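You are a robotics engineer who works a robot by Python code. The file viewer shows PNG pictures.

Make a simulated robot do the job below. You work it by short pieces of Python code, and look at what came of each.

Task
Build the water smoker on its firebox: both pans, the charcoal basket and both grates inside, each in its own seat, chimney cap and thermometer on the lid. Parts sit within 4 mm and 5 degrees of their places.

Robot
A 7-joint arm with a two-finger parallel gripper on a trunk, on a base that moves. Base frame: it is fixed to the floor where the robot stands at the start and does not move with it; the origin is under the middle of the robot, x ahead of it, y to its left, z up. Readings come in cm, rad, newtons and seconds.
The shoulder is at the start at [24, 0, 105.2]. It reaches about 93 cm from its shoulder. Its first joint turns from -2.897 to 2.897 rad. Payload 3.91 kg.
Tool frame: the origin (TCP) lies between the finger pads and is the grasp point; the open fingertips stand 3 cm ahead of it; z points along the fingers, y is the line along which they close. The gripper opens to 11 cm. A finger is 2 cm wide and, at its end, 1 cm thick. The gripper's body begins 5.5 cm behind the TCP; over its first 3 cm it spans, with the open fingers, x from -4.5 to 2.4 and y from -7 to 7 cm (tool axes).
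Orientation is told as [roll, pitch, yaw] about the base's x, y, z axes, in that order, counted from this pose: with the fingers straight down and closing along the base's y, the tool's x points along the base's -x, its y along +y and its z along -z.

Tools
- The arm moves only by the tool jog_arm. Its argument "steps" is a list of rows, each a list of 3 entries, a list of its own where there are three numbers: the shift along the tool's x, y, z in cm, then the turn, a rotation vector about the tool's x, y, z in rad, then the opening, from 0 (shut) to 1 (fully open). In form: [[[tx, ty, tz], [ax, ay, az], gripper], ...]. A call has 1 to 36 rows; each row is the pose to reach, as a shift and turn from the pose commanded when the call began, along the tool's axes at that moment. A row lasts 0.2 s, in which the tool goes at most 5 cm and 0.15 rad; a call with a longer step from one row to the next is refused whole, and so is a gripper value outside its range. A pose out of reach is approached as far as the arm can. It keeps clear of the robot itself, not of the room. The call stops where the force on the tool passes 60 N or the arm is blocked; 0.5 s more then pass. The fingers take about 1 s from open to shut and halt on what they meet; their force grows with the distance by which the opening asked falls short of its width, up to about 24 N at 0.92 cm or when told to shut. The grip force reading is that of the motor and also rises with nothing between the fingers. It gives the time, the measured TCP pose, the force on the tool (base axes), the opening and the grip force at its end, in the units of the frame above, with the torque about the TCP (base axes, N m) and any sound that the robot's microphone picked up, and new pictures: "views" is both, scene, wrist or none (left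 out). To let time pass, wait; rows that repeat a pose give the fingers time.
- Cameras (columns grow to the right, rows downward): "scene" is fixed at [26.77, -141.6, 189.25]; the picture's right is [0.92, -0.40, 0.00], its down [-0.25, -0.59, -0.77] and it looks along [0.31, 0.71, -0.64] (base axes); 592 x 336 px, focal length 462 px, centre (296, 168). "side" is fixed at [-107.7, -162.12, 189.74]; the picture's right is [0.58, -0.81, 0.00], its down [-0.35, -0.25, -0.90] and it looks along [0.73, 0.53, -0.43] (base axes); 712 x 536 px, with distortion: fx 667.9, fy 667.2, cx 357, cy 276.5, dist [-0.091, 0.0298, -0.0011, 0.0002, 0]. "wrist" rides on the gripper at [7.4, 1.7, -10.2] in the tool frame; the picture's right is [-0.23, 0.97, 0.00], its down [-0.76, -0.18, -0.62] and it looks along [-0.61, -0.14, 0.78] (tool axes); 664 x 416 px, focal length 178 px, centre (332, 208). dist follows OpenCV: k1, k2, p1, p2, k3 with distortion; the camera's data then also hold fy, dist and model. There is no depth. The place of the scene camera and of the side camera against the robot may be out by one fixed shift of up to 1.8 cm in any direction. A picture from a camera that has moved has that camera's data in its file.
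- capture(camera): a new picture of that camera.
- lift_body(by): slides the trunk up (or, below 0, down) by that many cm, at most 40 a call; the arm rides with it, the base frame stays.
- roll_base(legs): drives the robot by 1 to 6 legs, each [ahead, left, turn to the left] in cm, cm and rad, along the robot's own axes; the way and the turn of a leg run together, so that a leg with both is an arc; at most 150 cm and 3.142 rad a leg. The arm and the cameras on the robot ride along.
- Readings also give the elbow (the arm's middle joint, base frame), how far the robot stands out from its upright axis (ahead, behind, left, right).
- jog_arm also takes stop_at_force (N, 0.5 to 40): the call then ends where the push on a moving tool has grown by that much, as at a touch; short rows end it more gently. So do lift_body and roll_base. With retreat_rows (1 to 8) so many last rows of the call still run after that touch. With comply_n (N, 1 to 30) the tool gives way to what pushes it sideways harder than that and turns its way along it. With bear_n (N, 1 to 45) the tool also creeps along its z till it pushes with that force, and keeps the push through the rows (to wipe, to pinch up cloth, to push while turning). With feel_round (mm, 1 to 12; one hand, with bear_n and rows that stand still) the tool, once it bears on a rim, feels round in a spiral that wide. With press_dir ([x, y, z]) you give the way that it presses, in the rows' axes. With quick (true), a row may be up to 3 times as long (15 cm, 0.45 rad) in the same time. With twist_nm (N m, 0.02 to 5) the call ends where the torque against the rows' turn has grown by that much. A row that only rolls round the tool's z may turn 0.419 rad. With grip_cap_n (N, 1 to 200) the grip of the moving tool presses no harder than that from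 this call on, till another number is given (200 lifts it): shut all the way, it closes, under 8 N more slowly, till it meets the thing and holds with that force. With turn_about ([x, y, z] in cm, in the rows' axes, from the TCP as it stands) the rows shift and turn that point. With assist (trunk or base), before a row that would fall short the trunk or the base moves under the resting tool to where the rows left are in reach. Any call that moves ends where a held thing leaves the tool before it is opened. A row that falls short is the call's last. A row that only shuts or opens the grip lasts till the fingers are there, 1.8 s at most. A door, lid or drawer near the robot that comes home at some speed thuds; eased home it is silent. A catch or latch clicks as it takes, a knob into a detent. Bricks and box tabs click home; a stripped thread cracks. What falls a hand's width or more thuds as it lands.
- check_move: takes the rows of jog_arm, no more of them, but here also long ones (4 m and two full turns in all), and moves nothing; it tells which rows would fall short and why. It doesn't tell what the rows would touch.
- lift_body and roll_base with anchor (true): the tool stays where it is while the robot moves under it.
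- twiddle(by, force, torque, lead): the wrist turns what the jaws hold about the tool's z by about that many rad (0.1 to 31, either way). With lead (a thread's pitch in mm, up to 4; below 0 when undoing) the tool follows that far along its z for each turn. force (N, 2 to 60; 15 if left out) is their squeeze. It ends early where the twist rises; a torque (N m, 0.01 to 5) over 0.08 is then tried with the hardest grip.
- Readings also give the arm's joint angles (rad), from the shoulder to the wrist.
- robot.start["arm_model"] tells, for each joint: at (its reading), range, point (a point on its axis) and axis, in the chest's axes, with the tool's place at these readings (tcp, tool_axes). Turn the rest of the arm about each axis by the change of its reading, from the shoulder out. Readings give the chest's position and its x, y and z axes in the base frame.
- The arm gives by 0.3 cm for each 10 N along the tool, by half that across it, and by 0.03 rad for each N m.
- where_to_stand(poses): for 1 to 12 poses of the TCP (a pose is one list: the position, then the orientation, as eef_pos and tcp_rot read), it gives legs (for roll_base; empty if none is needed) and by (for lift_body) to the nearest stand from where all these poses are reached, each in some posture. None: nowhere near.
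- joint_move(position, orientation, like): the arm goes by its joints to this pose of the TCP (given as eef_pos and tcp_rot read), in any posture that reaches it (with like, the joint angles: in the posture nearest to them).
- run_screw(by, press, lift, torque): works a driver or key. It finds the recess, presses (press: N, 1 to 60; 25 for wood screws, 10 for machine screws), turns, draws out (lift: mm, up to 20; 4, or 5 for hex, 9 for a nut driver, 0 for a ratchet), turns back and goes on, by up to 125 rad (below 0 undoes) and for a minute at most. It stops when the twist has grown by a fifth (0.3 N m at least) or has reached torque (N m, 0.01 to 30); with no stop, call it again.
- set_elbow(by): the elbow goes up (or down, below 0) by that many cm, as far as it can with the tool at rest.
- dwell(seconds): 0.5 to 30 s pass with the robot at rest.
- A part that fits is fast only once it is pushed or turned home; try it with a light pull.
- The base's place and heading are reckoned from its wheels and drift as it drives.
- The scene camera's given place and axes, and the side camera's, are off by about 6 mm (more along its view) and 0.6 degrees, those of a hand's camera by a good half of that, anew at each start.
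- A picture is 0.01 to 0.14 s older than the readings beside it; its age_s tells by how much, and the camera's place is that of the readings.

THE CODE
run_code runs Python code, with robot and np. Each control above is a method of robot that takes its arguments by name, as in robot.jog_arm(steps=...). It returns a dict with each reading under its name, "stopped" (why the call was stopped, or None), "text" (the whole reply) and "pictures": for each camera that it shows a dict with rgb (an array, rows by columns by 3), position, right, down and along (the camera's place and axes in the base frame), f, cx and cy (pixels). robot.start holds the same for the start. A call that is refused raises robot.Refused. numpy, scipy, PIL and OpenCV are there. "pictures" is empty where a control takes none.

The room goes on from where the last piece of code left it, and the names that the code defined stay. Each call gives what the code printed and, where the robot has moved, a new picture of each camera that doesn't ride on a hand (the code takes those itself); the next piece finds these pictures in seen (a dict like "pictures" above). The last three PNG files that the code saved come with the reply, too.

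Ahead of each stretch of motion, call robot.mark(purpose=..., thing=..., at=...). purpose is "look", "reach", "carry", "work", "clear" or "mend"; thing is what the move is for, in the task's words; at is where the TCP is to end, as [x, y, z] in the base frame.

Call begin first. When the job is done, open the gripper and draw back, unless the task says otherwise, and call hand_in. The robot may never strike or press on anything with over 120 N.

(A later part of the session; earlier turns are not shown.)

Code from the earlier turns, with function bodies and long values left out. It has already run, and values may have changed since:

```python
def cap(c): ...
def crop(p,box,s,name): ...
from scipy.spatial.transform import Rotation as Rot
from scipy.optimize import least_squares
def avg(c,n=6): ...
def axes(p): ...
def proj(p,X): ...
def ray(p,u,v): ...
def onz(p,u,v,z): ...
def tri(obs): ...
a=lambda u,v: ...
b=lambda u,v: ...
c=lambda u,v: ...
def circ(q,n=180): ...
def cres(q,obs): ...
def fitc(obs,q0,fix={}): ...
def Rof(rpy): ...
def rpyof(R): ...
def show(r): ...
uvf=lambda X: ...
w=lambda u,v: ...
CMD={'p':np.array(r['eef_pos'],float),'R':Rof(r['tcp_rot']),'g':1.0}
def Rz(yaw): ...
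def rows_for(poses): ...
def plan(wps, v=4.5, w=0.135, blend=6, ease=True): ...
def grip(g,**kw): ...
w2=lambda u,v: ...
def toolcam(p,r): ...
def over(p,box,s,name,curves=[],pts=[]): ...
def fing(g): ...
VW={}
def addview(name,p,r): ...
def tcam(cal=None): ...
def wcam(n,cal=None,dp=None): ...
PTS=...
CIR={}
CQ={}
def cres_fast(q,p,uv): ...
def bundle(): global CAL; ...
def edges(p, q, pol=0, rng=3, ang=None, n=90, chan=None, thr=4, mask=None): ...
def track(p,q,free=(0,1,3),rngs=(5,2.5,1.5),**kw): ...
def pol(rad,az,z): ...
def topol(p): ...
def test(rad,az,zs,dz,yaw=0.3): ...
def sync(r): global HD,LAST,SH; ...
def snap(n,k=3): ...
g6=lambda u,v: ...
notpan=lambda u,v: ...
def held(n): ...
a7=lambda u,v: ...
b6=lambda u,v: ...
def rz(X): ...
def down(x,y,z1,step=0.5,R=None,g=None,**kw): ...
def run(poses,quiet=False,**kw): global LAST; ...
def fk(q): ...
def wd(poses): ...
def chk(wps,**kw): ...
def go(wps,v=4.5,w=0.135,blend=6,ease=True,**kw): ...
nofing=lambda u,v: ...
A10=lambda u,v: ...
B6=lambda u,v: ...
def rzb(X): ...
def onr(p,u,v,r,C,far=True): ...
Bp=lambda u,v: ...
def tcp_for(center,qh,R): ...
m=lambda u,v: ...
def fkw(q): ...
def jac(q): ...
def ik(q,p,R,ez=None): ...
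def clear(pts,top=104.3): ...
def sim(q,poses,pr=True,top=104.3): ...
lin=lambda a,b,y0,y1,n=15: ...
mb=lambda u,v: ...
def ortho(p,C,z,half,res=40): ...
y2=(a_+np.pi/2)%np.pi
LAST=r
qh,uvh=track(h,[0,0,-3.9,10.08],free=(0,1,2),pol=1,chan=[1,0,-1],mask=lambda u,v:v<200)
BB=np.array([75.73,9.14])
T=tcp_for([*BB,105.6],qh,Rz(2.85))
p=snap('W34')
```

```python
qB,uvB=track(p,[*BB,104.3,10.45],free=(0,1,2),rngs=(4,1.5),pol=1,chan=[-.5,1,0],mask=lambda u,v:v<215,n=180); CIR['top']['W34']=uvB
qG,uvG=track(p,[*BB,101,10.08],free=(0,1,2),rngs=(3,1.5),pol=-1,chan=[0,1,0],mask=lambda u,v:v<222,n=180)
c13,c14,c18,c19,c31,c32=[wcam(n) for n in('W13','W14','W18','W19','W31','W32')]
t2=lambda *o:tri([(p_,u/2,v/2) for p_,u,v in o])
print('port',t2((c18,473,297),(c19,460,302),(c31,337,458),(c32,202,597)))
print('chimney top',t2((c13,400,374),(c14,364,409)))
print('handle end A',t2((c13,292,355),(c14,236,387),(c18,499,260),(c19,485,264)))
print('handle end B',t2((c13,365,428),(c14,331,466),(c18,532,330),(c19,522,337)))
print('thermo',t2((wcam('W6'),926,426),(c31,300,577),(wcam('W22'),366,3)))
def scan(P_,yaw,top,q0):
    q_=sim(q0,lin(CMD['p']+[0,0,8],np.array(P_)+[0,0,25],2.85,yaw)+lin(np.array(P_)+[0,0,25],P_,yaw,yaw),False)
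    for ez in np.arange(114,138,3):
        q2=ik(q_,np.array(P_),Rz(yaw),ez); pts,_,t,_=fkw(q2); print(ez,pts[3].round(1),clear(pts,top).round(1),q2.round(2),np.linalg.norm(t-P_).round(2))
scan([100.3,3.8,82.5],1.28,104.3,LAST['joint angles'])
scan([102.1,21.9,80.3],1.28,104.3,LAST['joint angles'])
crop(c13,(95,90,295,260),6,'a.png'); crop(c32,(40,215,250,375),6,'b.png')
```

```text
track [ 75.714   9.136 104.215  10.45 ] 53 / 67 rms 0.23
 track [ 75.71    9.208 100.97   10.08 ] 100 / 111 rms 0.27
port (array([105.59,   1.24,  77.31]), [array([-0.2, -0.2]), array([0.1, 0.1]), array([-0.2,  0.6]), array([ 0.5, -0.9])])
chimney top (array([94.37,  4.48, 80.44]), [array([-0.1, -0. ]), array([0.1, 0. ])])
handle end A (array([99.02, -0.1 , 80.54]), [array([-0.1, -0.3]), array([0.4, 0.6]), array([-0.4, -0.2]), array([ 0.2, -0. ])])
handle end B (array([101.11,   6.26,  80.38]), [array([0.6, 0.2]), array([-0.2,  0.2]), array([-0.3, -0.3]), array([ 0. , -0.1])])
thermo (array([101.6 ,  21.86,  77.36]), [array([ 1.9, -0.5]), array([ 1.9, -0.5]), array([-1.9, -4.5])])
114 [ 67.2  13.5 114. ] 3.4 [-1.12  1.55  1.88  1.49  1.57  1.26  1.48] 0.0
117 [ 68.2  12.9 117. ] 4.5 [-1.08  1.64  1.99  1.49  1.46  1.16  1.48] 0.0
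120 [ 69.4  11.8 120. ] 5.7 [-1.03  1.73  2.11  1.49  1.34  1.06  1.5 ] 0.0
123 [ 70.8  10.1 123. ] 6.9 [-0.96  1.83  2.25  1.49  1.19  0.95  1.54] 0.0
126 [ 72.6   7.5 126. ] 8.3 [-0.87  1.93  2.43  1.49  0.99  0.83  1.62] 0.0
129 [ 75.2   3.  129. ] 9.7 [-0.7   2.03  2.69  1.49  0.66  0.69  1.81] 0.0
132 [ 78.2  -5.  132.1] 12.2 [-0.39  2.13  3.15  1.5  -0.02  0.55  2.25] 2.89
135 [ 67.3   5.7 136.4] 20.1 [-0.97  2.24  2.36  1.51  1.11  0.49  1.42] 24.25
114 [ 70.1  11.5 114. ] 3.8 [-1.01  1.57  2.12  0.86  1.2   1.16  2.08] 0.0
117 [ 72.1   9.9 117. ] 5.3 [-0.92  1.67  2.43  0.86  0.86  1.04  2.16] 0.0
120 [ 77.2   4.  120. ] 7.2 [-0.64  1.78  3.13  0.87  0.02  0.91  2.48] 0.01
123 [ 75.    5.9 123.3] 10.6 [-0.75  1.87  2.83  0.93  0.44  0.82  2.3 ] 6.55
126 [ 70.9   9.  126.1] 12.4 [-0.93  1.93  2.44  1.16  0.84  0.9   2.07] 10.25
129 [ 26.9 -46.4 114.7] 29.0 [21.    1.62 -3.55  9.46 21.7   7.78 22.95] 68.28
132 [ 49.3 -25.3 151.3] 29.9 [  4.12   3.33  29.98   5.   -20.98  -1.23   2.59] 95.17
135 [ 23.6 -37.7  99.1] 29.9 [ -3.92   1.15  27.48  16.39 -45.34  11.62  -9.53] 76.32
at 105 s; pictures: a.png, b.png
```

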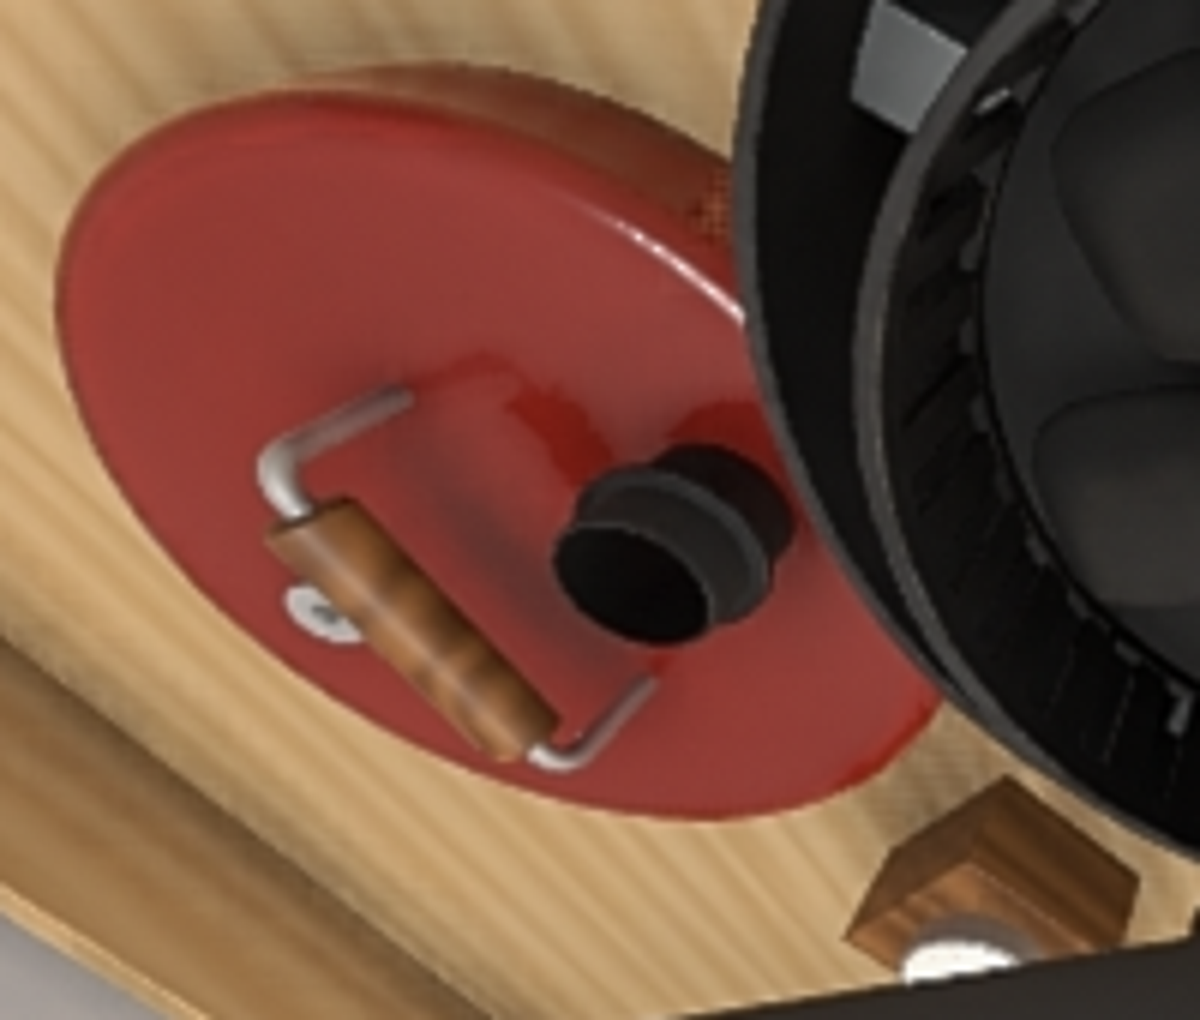

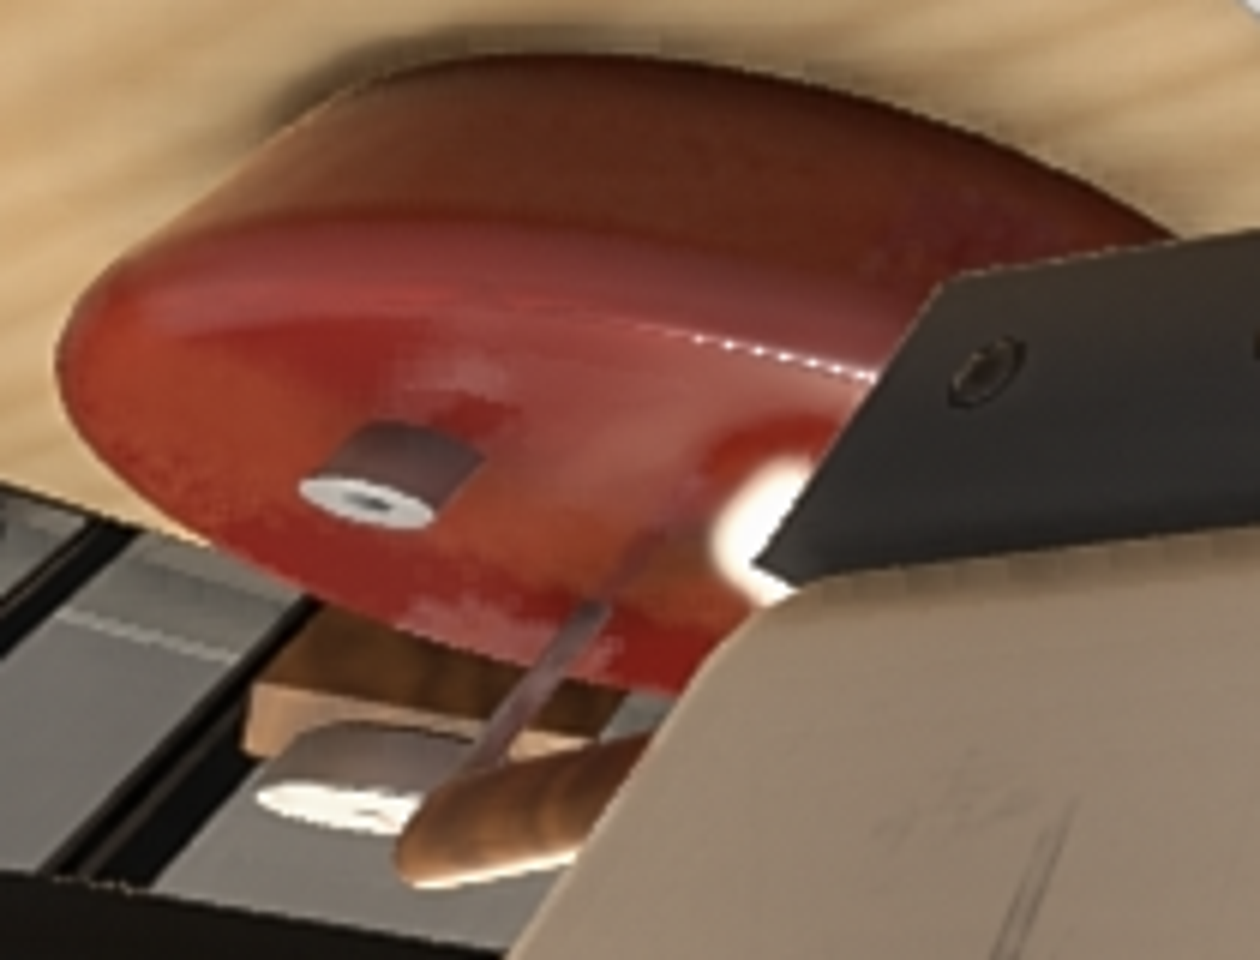

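```python
LC=np.array([100.03,3.0]); yl=1.28
robot.mark(purpose='clear',thing='upper grate',at=[75.8,9.1,111])
grip(0.27,quiet=True)
robot.mark(purpose='reach',thing='lid',at=[*LC,81.5])
r=go([([*CMD['p'][:2],112],2.8,.3),([*LC,110],1.5,.3),([*LC,95],yl,.3)],blend=4)
print(clear(fkw(r['joint angles'])[0]))
p=snap('W35'); crop(p,(0,0,664,416),2,'b.png')
for ez in(130,132,134):
    q2=ik(r['joint angles'],CMD['p'],CMD['R'],ez); q3=sim(q2,plan([([*LC,81.7],yl,.3)]),False); print(ez,q2.round(2),q3.round(2),fkw(q3)[0][3],clear(fkw(q3)[0]))
```

```text
16 every row is in reach wrist dist 39.7 56.8
16 rows; cmd [100.03   3.    95.  ] [0.   0.   1.28]
t: 109.3 | eef_pos: [100.02, 2.97, 94.91] | tcp_rot: [0.007, 0.005, 1.279] | ft_force: [-0.3, 0.6, -0.3] | wrist_torque: [-0.01, 0.0, 0.01] | finger_gap: 3.24 | gripper_force: 0.2 | joint angles: [-1.164, 1.58, 1.6, 1.574, 1.557, 1.546, 1.449] | elbow: [65.87, 14.26, 116.15] | joints allow a turn about the tool's z of: [1.396, -4.363] | trunk travel left (down, up): [-67.6, 0.6]
11.386203301672253
W35 read [100.02   2.97  94.91] cam-derived [100.01    3.134  94.738] [0.007 0.005 1.279] [0.007 0.008 1.279]
130 [-1.05  2.02  2.08  1.58  1.08  1.11  1.56] [-0.97  1.81  2.24  1.51  1.23  0.94  1.51] [ 70.866  10.229 122.341] 6.243280201496128
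132 [-1.    2.09  2.18  1.58  0.97  1.04  1.61] [-0.91  1.87  2.34  1.51  1.12  0.87  1.55] [ 71.923   8.805 124.217] 7.076788467575955
134 [-0.93  2.16  2.31  1.58  0.84  0.97  1.67] [-0.84  1.93  2.46  1.51  0.98  0.79  1.61] [ 73.157   6.928 126.092] 7.9798241735399165
at 109 s; pictures: scene, side, b.png
```

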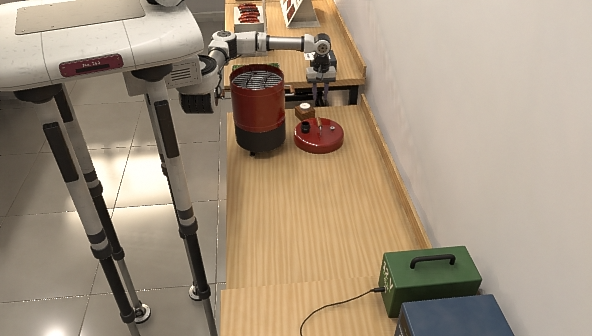

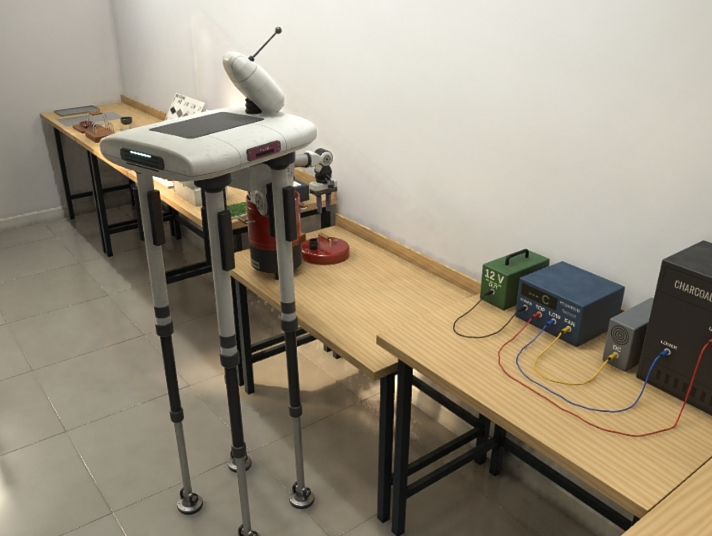

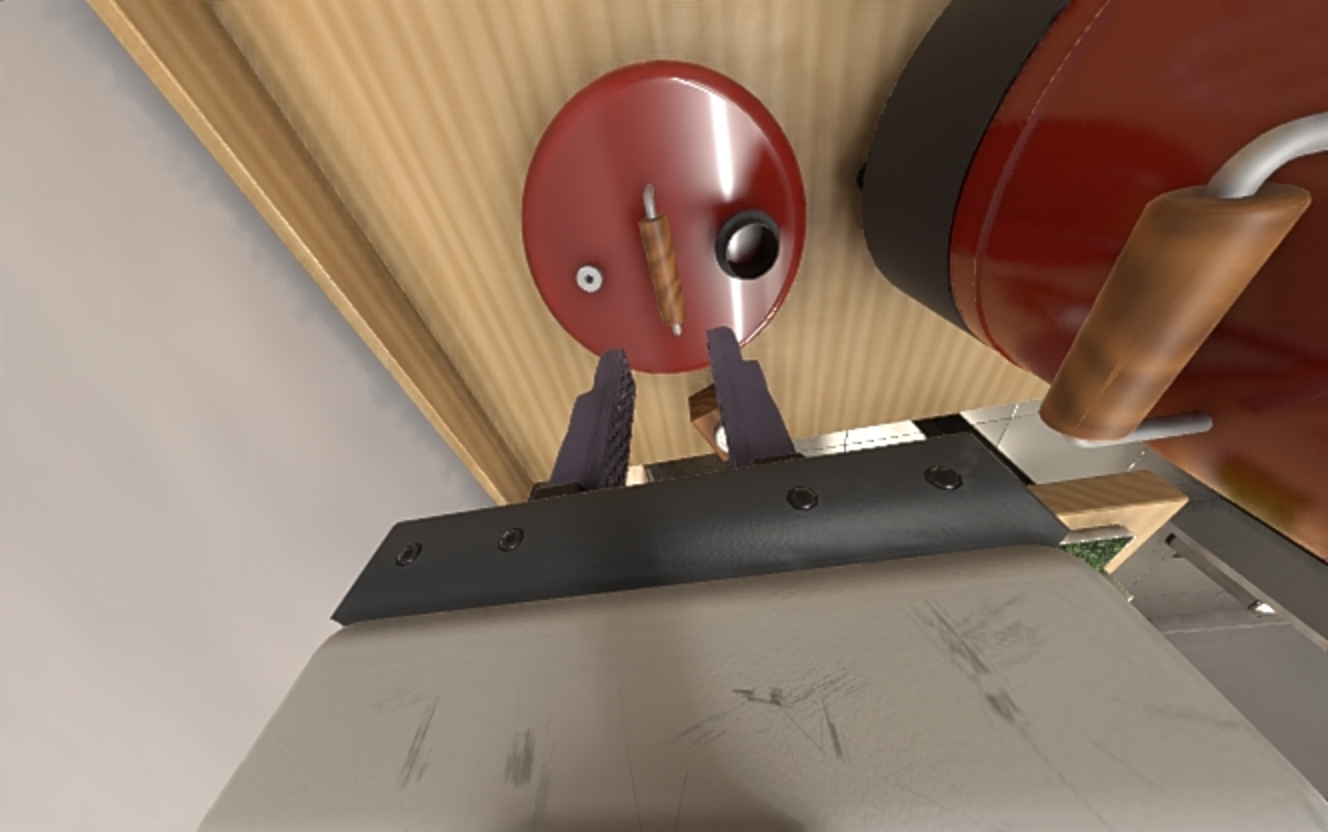

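```python
p35=p
PTS['port']=[('W18',236.5,148.5),('W19',230,151),('W31',168.5,229),('W32',40+367/6,215+500/6),('W35',294.5,139.5)]
CIR['skirt']={}
for n,an in(('W13',[(205,262)]),('W31',[(225,310)]),('W32',[(245,325)]),('W14',[(215,260)])):
    q_,uv=track(wcam(n),[*LC,72.05,10.9],free=(3,),rngs=(5,2),pol=1,chan=[0,1,0],ang=an,n=180,mask=lambda u,v:u<(205 if n=='W13' else 180 if n=='W14' else 262 if n=='W31' else 225)); CIR['skirt'][n]=uv; CQ['skirt']=q_
bundle(); p35=wcam('W35')
qL,uv=track(p35,[*LC,75.2,10.9],pol=1,chan=[-.5,1,0],mask=lambda u,v:v<160,n=120)
A_=onz(p35,653/2,222/2,80.45);B_=onz(p35,674/2,319/2,80.45); print(A_,B_,(A_+B_)/2,np.arctan2(*(B_-A_)[1::-1]))
r=robot.set_elbow(by=17.5); LAST=r; print(r['elbow'],r['joint angles'],r['eef_pos'])
```

```text
track [100.03   3.    72.05  10.93] 23 / 25 rms 0.31
 track [100.03    3.     72.05   11.024] 27 / 27 rms 0.12
 track [100.03    3.     72.05   10.936] 29 / 29 rms 0.16
 track [100.03    3.     72.05   10.913] 19 / 21 rms 0.31
cal [-0.119 -0.346  0.134 -0.006  0.002 -0.003] sd [0.039 0.023 0.085 0.001 0.001 0.001] fing [-0.051  0.094 -0.007] cost 127.35183518932789
knob [ 50.115 -59.624  75.8  ] [0.132 0.187 0.692]
tc [ 38.236 -65.155  72.812] [0.156 0.22  0.523]
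nc [ 37.912 -66.014  86.178] [0.085 0.122 0.18 ]
port [105.614   1.233  77.291] [0.056 0.066 0.115]
ash [ 50.287 -59.87   73.474   6.976] [0.048 0.057 0.163 0.038]
fire [75.819  9.014 85.473 10.432] [0.036 0.037 0.095 0.038]
g1 [ 68.527 -22.66   72.258   9.428] [0.034 0.039 0.091 0.014]
body [ 90.46  -48.764  91.854  10.339] [0.048 0.06  0.095 0.027]
top [ 75.705   9.155 104.232  10.48 ] [0.029 0.032 0.09  0.049]
g2 [ 98.098 -24.475  72.231  10.068] [0.04  0.039 0.096 0.017]
wseat [75.631  9.333 91.903  8.76 ] [0.041 0.063 0.194 0.08 ]
skirt [100.039   2.981  71.961  10.92 ] [0.044 0.098 0.103 0.092]
 track [99.987  2.972 75.2   10.8  ] 77 / 79 rms 0.11
[99.09  -0.117 80.45 ] [100.955   5.971  80.45 ] [100.022   2.927  80.45 ] 1.2734924953890652
[68.81, 6.67, 133.37] [-0.939, 2.142, 2.293, 1.576, 0.864, 0.981, 1.665] [100.06, 3.01, 94.93]
at 111 s; pictures: scene, side
```

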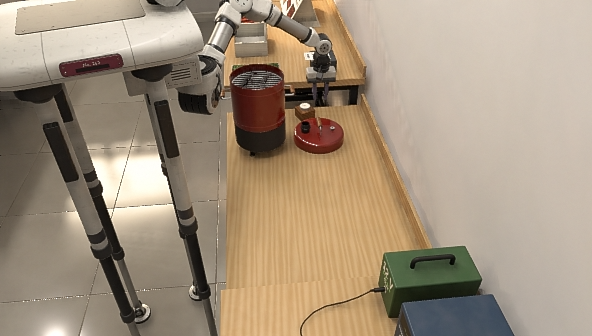

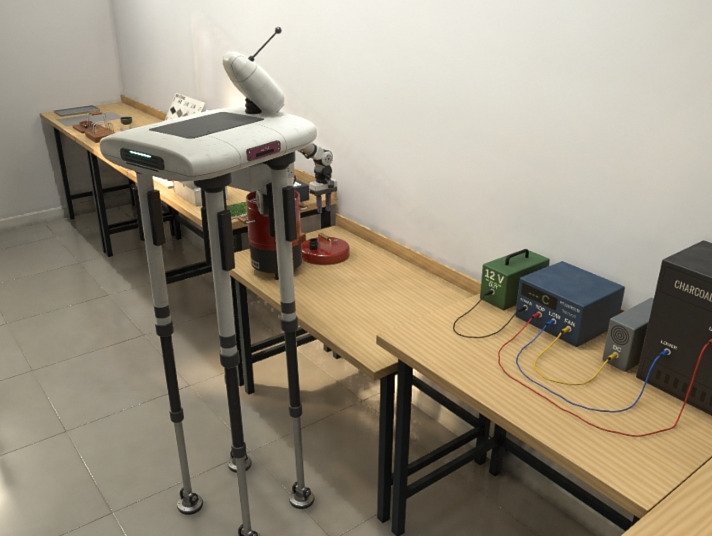

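```python
LC=np.array([100.0,2.93]); yl=1.276
r=run([(np.array([*LC,z]),Rz(yl),.3) for z in(91,86.5)],quiet=True); print(r['elbow'],r['joint angles'],r['eef_pos'],clear(fkw(r['joint angles'])[0]))
ps=[(np.array([*LC,z]),Rz(yl),.29) for z in(83.3,81.9)]
q3=sim(r['joint angles'],ps)
if clear(fkw(q3)[0])<6.8:
    r=robot.set_elbow(by=float(129.3-r['elbow'][2])); LAST=r; print(r['elbow'],r['joint angles']); q3=sim(r['joint angles'],ps)
if clear(fkw(q3)[0])>=6.8:
    r=run(ps); print(clear(fkw(r['joint angles'])[0]))
p=snap('W36'); crop(p,(0,0,664,416),2,'b.png')
crop(avg('scene',2),(200,0,380,170),5,'a.png')
```

```text
[69.45, 10.28, 124.71] [-0.99, 1.88, 2.187, 1.541, 1.176, 1.002, 1.532] [100.12, 3.05, 86.28] 9.511596405265616
[100.    2.9  83.3] elbow [ 70.5  10.2 123.4] clear 7.4 [-0.98  1.84  2.22  1.52  1.21  0.96  1.51]
[100.    2.9  81.9] elbow [ 70.8  10.2 122.5] clear 6.4 [-0.97  1.81  2.24  1.51  1.23  0.95  1.51]
[72.14, 6.93, 128.96] [-0.862, 2.014, 2.421, 1.541, 0.925, 0.845, 1.644]
[100.    2.9  83.3] elbow [ 72.8   6.7 127.4] clear 9.1 [-0.85  1.96  2.46  1.52  0.95  0.8   1.62]
[100.    2.9  81.9] elbow [ 73.2   6.7 126.4] clear 8.2 [-0.84  1.94  2.47  1.51  0.97  0.79  1.62]
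2 rows; cmd [100.     2.93  81.9 ] [0.    0.    1.276]
t: 113.7 | eef_pos: [100.22, 2.84, 81.92] | tcp_rot: [0.003, 0.003, 1.269] | ft_force: [0.5, 0.2, -0.7] | wrist_torque: [0.0, -0.01, -0.02] | finger_gap: 3.24 | gripper_force: 0.1 | joint angles: [-0.902, 1.871, 2.342, 1.503, 1.105, 0.874, 1.562] | elbow: [72.33, 8.56, 124.17] | joints allow a turn about the tool's z of: [1.396, -4.712] | trunk travel left (down, up): [-67.6, 0.6]
7.16482806696732
W36 read [100.22   2.84  81.92] cam-derived [100.301   2.918  81.862] [0.003 0.003 1.269] [0.002 0.005 1.27 ]
at 114 s; pictures: scene, side, b.png, a.png
```

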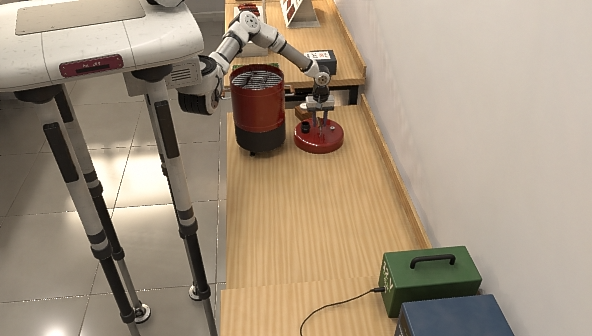

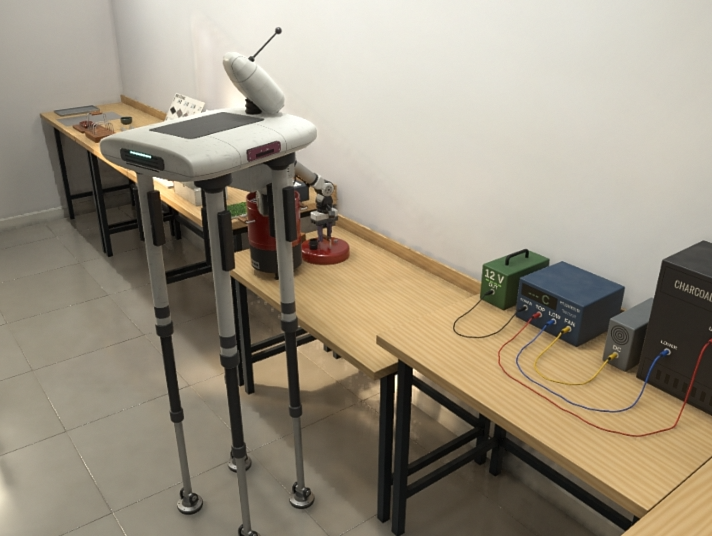

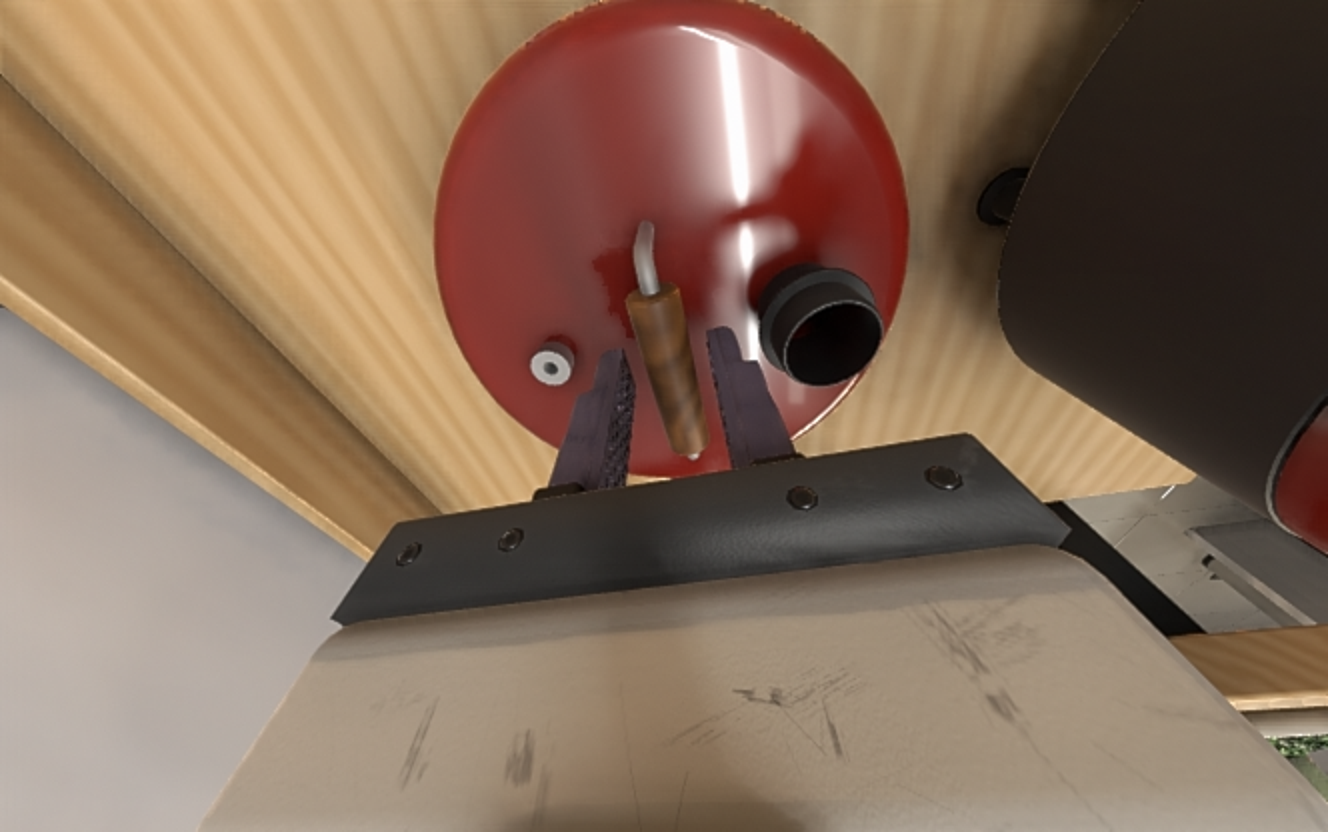

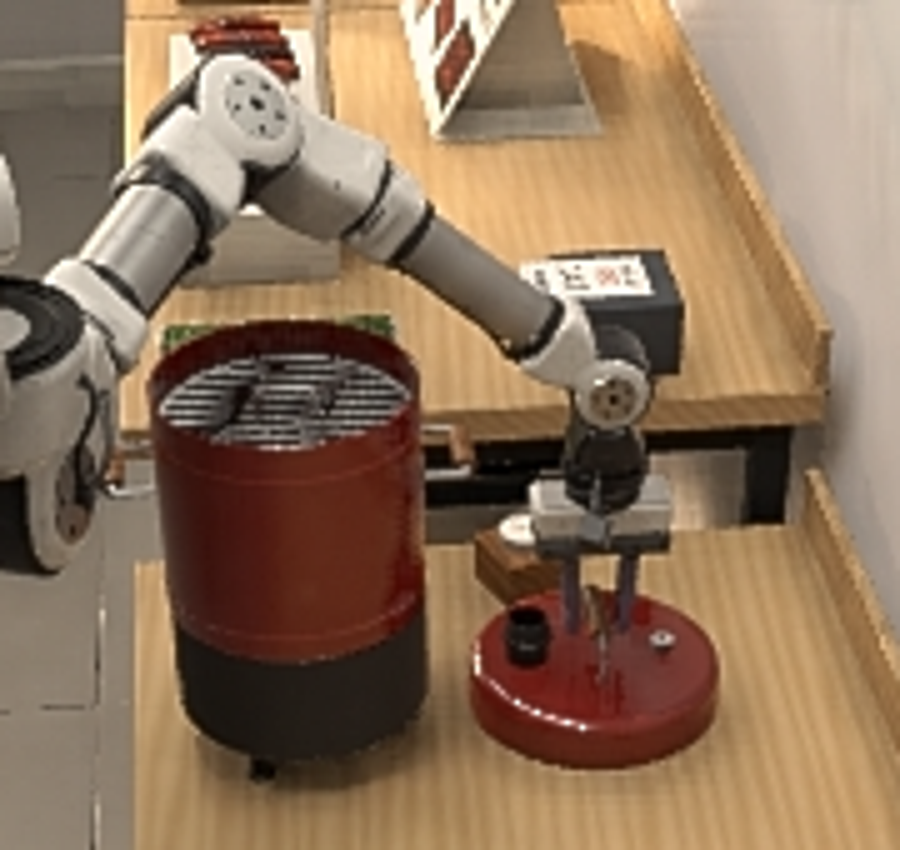

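```python
PTS['port'].append(('W36',275,184))
r=grip(0)
p=snap('W37'); h=held('W37'); qh,uvh=track(h,[0,0,-6.7,10.8],free=(0,1,2),pol=1,chan=[-.5,1,0],mask=lambda u,v:25<v<205)
q36,_=track(wcam('W36'),[*LC,75.2,10.8],free=(0,1,2),pol=1,chan=[-.5,1,0],mask=lambda u,v:25<v<205)
BB=np.array([75.73,9.13]); T=tcp_for([*BB,108.7],qh,Rz(1.276)); print(T)
robot.mark(purpose='carry',thing='lid',at=[*BB,113])
wp=[([101,1.8,88],yl,0),([103,-1.5,98],yl,0),([102,-1,119],yl,0),([T[0],T[1],118.5],yl,0),(T,yl,0)]
ps=plan(wp,v=4,blend=4); print([(round(np.linalg.norm(x[0][:2]-BB),1),round(x[0][2]-9.85,1)) for x in ps])
r=go(wp,v=4,blend=4)
p=snap('W38'); crop(p,(0,0,664,416),2,'b.png')
crop(avg('scene',3),(215,20,345,170),7,'a.png')
```

```text
1 rows; cmd [100.     2.93  81.9 ] [0.    0.    1.276]
t: 114.7 | eef_pos: [100.11, 2.96, 81.92] | tcp_rot: [0.007, 0.001, 1.273] | ft_force: [-2.0, -0.1, 0.1] | mean force: [-0.62, -0.07, 0.22] | wrist_torque: [0.02, 0.05, 0.04] | finger_gap: 1.74 | gripper_force: 23.8 | joint angles: [-0.901, 1.873, 2.344, 1.501, 1.103, 0.876, 1.562] | elbow: [71.95, 8.6, 124.21] | joints allow a turn about the tool's z of: [1.396, -4.712] | trunk travel left (down, up): [-67.6, 0.6]
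W37 read [100.11   2.96  81.92] cam-derived [100.104   2.92   81.89 ] [0.007 0.001 1.273] [0.004 0.004 1.271]
 track [-0.079  0.053 -6.421 10.8  ] 41 / 44 rms 0.24
 track [100.146   2.989  75.492  10.8  ] 44 / 46 rms 0.23
[ 75.657   9.07  115.121]
[(np.float64(25.4), np.float64(73.6)), (np.float64(26.0), np.float64(76.6)), (np.float64(26.9), np.float64(80.3)), (np.float64(28.0), np.float64(84.0)), (np.float64(28.9), np.float64(87.7)), (np.float64(29.1), np.float64(91.6)), (np.float64(28.9), np.float64(95.5)), (np.float64(28.7), np.float64(99.4)), (np.float64(28.5), np.float64(103.3)), (np.float64(27.9), np.float64(107.1)), (np.float64(24.8), np.float64(109.1)), (np.float64(20.8), np.float64(109.0)), (np.float64(16.9), np.float64(109.0)), (np.float64(13.0), np.float64(108.9)), (np.float64(9.1), np.float64(108.8)), (np.float64(5.2), np.float64(108.7)), (np.float64(1.4), np.float64(108.4)), (np.float64(0.1), np.float64(106.6)), (np.float64(0.1), np.float64(105.3))]
19 every row is in reach wrist dist 42.7 60.0
19 rows; cmd [ 75.657   9.07  115.121] [0.    0.    1.276]
t: 119.0 | eef_pos: [75.72, 9.24, 115.04] | tcp_rot: [0.001, 0.006, 1.271] | ft_force: [-0.8, 0.0, -6.0] | wrist_torque: [0.03, -0.03, -0.01] | finger_gap: 1.74 | gripper_force: 23.9 | joint angles: [-1.883, 1.874, 1.196, 2.072, 1.117, 1.735, 1.58] | elbow: [41.11, 16.36, 128.23] | joints allow a turn about the tool's z of: [1.396, -0.349] | trunk travel left (down, up): [-67.6, 0.6]
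W38 read [ 75.72   9.24 115.04] cam-derived [ 75.782   9.097 115.002] [0.001 0.006 1.271] [0.002 0.005 1.271]
at 119 s; pictures: scene, side, b.png, a.png
```

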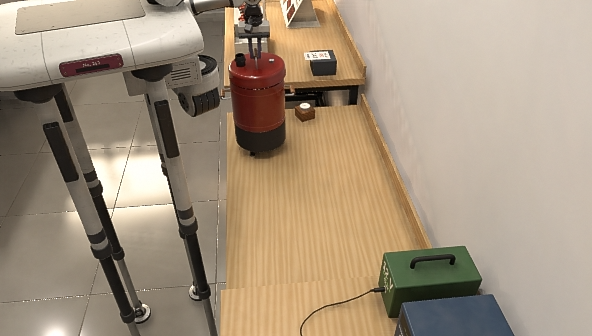

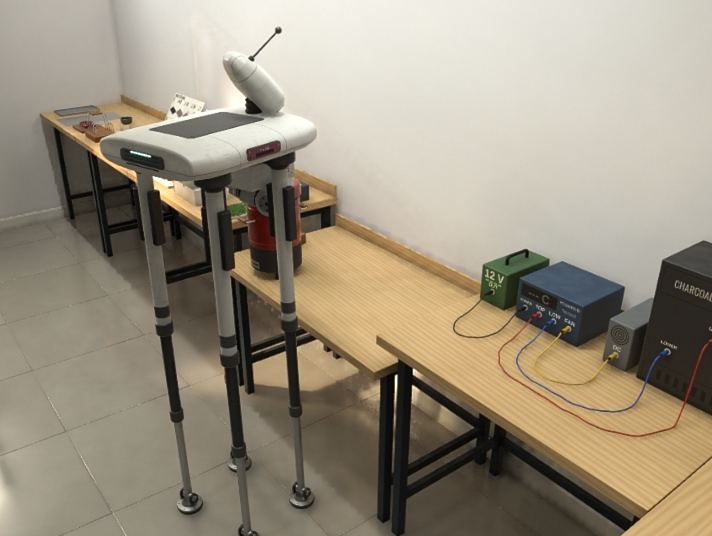

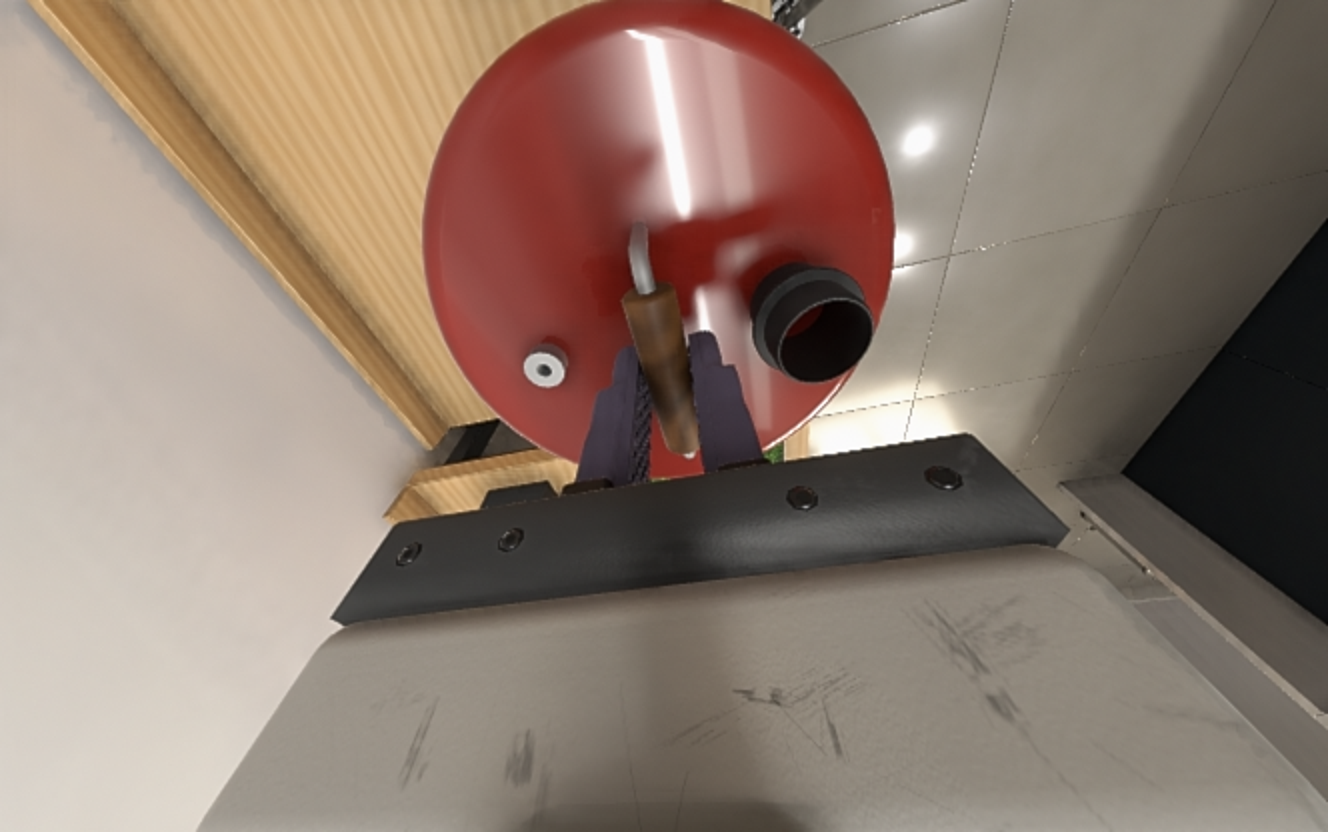

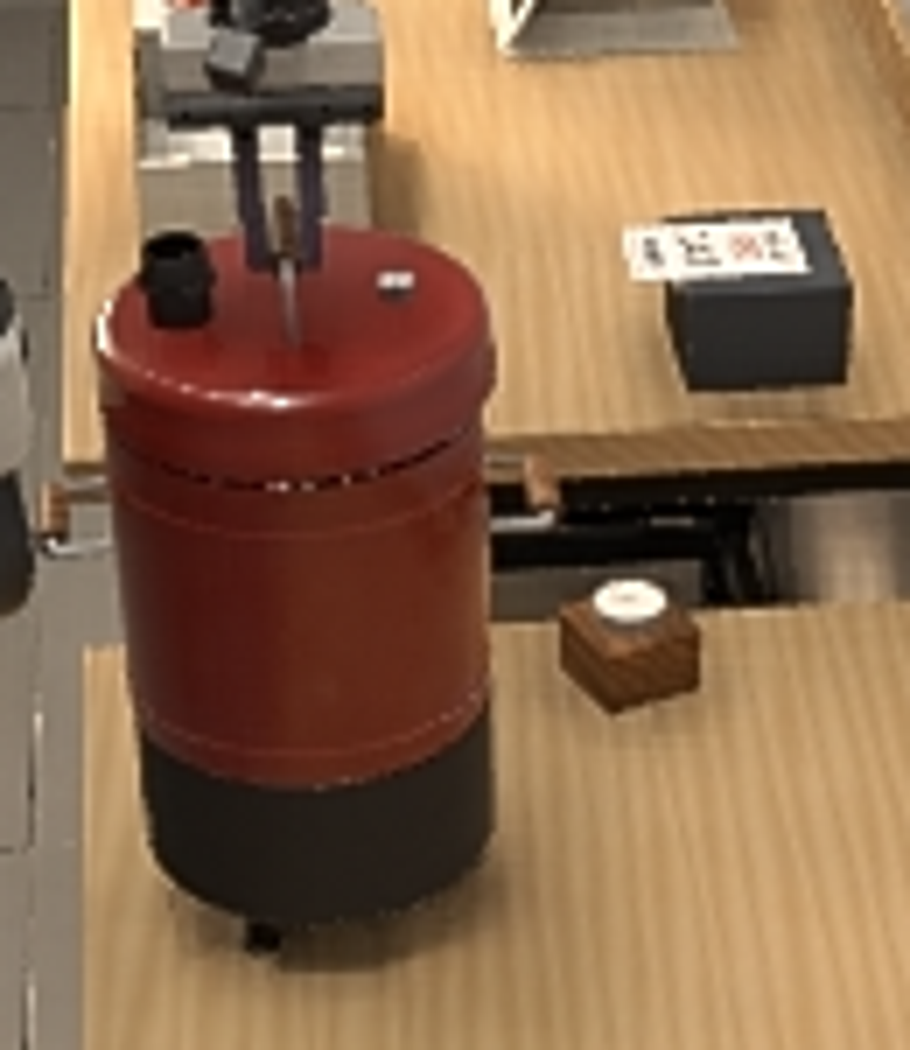

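```python
h7,h8=held('W37'),held('W38')
qa,uva=track(h7,qh,free=(0,1,2),pol=1,chan=[-.5,1,0],mask=lambda u,v:8<v<205,n=180)
qb,uvb=track(h8,qh,free=(0,1,2),rngs=(7,3,1.5),pol=1,chan=[-.5,1,0],mask=lambda u,v:8<v<205,n=180)
def tilted(h,x):
    R=Rot.from_rotvec([x[0],x[1],0]).as_matrix(); c0=np.array([0,0,-1.45]); A=axes(h)@R
    return dict(h,position=c0+R.T@(h['position']-c0),right=A[0],down=A[1],along=A[2])
pa,_=track(h7,[0,5.85,-4.6,1.0],free=(0,1,3),rngs=(3,1.5),pol=-1,chan=[0,1,0],n=40)
pb,uvp=track(h8,pa,free=(0,1),rngs=(3,1.5),pol=-1,chan=[0,1,0],n=40)
s=least_squares(lambda x:np.r_[cres_fast(qa,tilted(h8,x),uvb),cres_fast(pa,tilted(h8,x),uvp)],[0,0]); print(s.x,np.std(s.fun))
R=Rot.from_rotvec([*s.x,0]).as_matrix(); c0=np.array([0,0,-1.45]); F=np.diag([1,-1,-1.])
skt=F@(c0+R@(np.array([qa[0],qa[1]*.5,-9.85])-c0)); axl=F@R@[0,0,1.]
print('skirt centre',VW['W38']['p']+VW['W38']['R']@skt,'axis',VW['W38']['R']@axl)
```

```text
track [-0.064  0.05  -6.429 10.8  ] 92 / 99 rms 0.29
 track [-0.014  0.38  -6.524 10.8  ] 74 / 94 rms 0.36
 track [-0.034  5.875 -4.6    0.924] 40 / 40 rms 0.09
 track [-0.106  6.074 -4.6    0.924] 40 / 40 rms 0.27
[ 0.035 -0.001] 0.3404591854825633
skirt centre [ 76.044   9.079 105.176] axis [-0.03   0.016  0.999]
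at 119 s; pictures: none, as the robot has not moved
```

```python
Rv=VW['W38']['R']; ax=Rv@axl; dR=Rot.from_rotvec(np.cross(ax,[0,0,1])).as_matrix()
cen=VW['W38']['p']+dR@Rv@skt; d=BB-cen[:2]; print(cen,d)
r=down(*(CMD['p'][:2]+d),111.8,step=0.3,R=dR@CMD['R'],stop_at_force=12)
p=snap('W39'); crop(p,(0,0,664,416),2,'b.png')
crop(avg('scene',3),(215,20,345,170),7,'a.png')
```

```text
[ 75.746   9.238 105.172] [-0.016 -0.108]
12 rows; cmd [ 75.641   8.961 113.08 ] [ 0.034 -0.007  1.276]
t: 121.7 | eef_pos: [75.66, 8.96, 113.08] | tcp_rot: [0.033, 0.001, 1.27] | ft_force: [0.3, -0.7, -5.9] | wrist_torque: [0.0, -0.07, 0.0] | finger_gap: 1.74 | gripper_force: 23.8 | joint angles: [-1.871, 1.864, 1.241, 2.096, 1.15, 1.726, 1.566] | elbow: [41.38, 16.61, 127.83] | joints allow a turn about the tool's z of: [1.396, -0.349] | trunk travel left (down, up): [-67.6, 0.6] | stopped in row 11: the force on the tool changed by as much as was asked; the commanded pose now lies on the row's line, as far along as the tool got
W39 read [ 75.66   8.96 113.08] cam-derived [ 75.687   9.143 113.011] [0.033 0.001 1.27 ] [0.032 0.001 1.271]
at 122 s; pictures: scene, side, b.png, a.png
```

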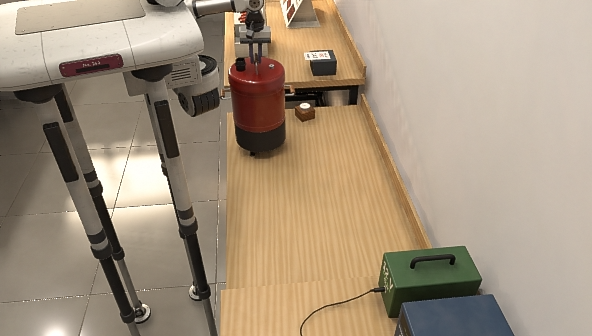

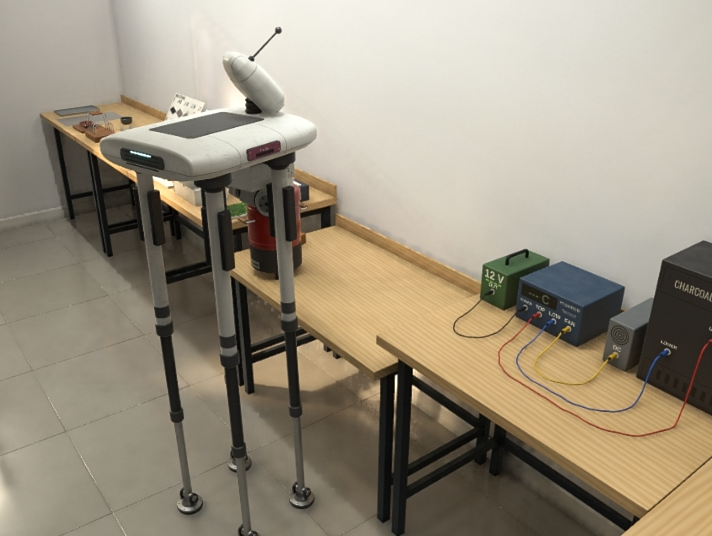

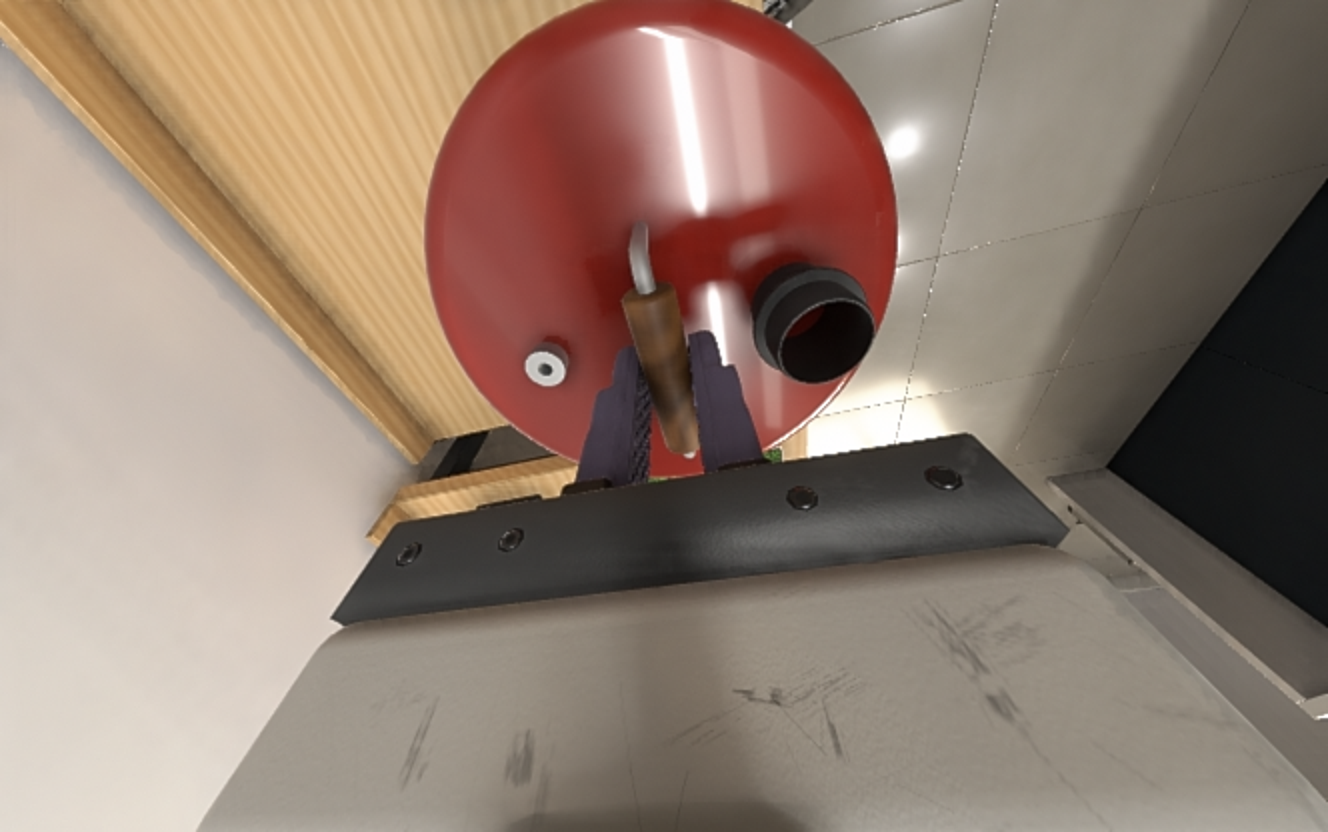

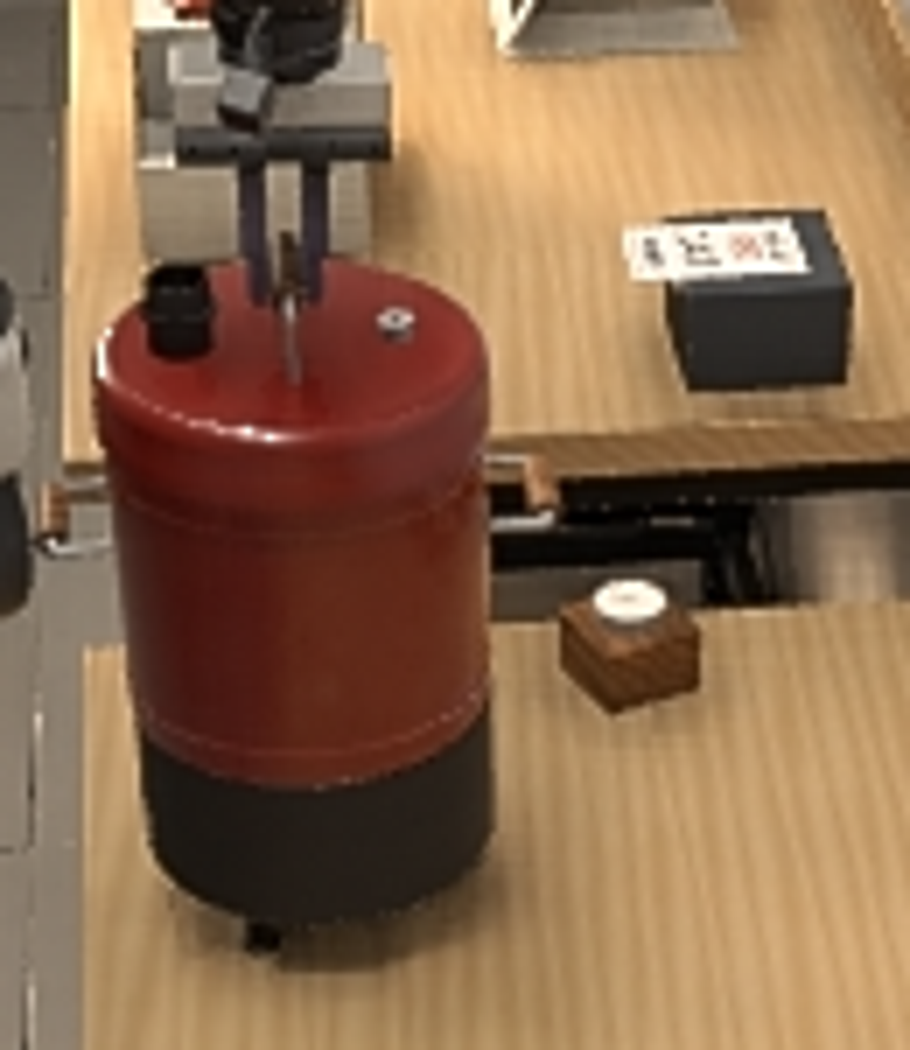

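```python
qL,uv=track(p,[*BB,106.6,10.8],free=(0,1,2),pol=1,chan=[-.5,1,0],mask=lambda u,v:8<v<205,n=180)
CH=BB+5.85*np.array([-.957,.29]); CP=np.array([89.6,-70.5]); print(CH,topol(CH),topol(CP))
for yaw in(2.85,2.0,1.28):
    chk([([*BB,119],1.28,.3),([*CH,121],yaw,.6),([*CH,112],yaw,.6)])
for yaw in(2.85,1.28):
    chk([([*BB,119],1.28,.3),([82,-16,117],1.5,.6),([*CP,96],yaw,.7),([*CP,75.5],yaw,.7)])
crop(wcam('W1'),(330,210,366,242),25,'a.png')
p1=wcam('W1')
for z in (74,75,76): print(track(p1,[*onz(p1,347.6,228,z)[:2],z,2.7],rngs=(2,1.5),pol=1,chan=[1,0,-1],n=30,ang=[(250,70)])[0])
```

```text
track [ 75.593   9.083 106.558  10.8  ] 96 / 98 rms 0.23
[70.132 10.827] (np.float64(35.59503579280865), np.float64(0.9131668292179901)) (np.float64(67.5441930811018), np.float64(-0.9020870347798661))
16 every row is in reach wrist dist 39.2 44.3
10 every row is in reach wrist dist 39.2 44.2
6 every row is in reach wrist dist 39.2 44.1
26 every row is in reach wrist dist 39.7 70.5
26 every row is in reach wrist dist 39.7 70.5
 track [ 90.824 -70.921  74.      2.764] 15 / 15 rms 0.11
[ 90.824 -70.921  74.      2.764]
 track [ 89.899 -70.528  75.      2.703] 15 / 15 rms 0.11
[ 89.899 -70.528  75.      2.703]
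 track [ 88.972 -70.138  76.      2.645] 15 / 15 rms 0.11
[ 88.972 -70.138  76.      2.645]
at 122 s; pictures: scene, side, a.png
```

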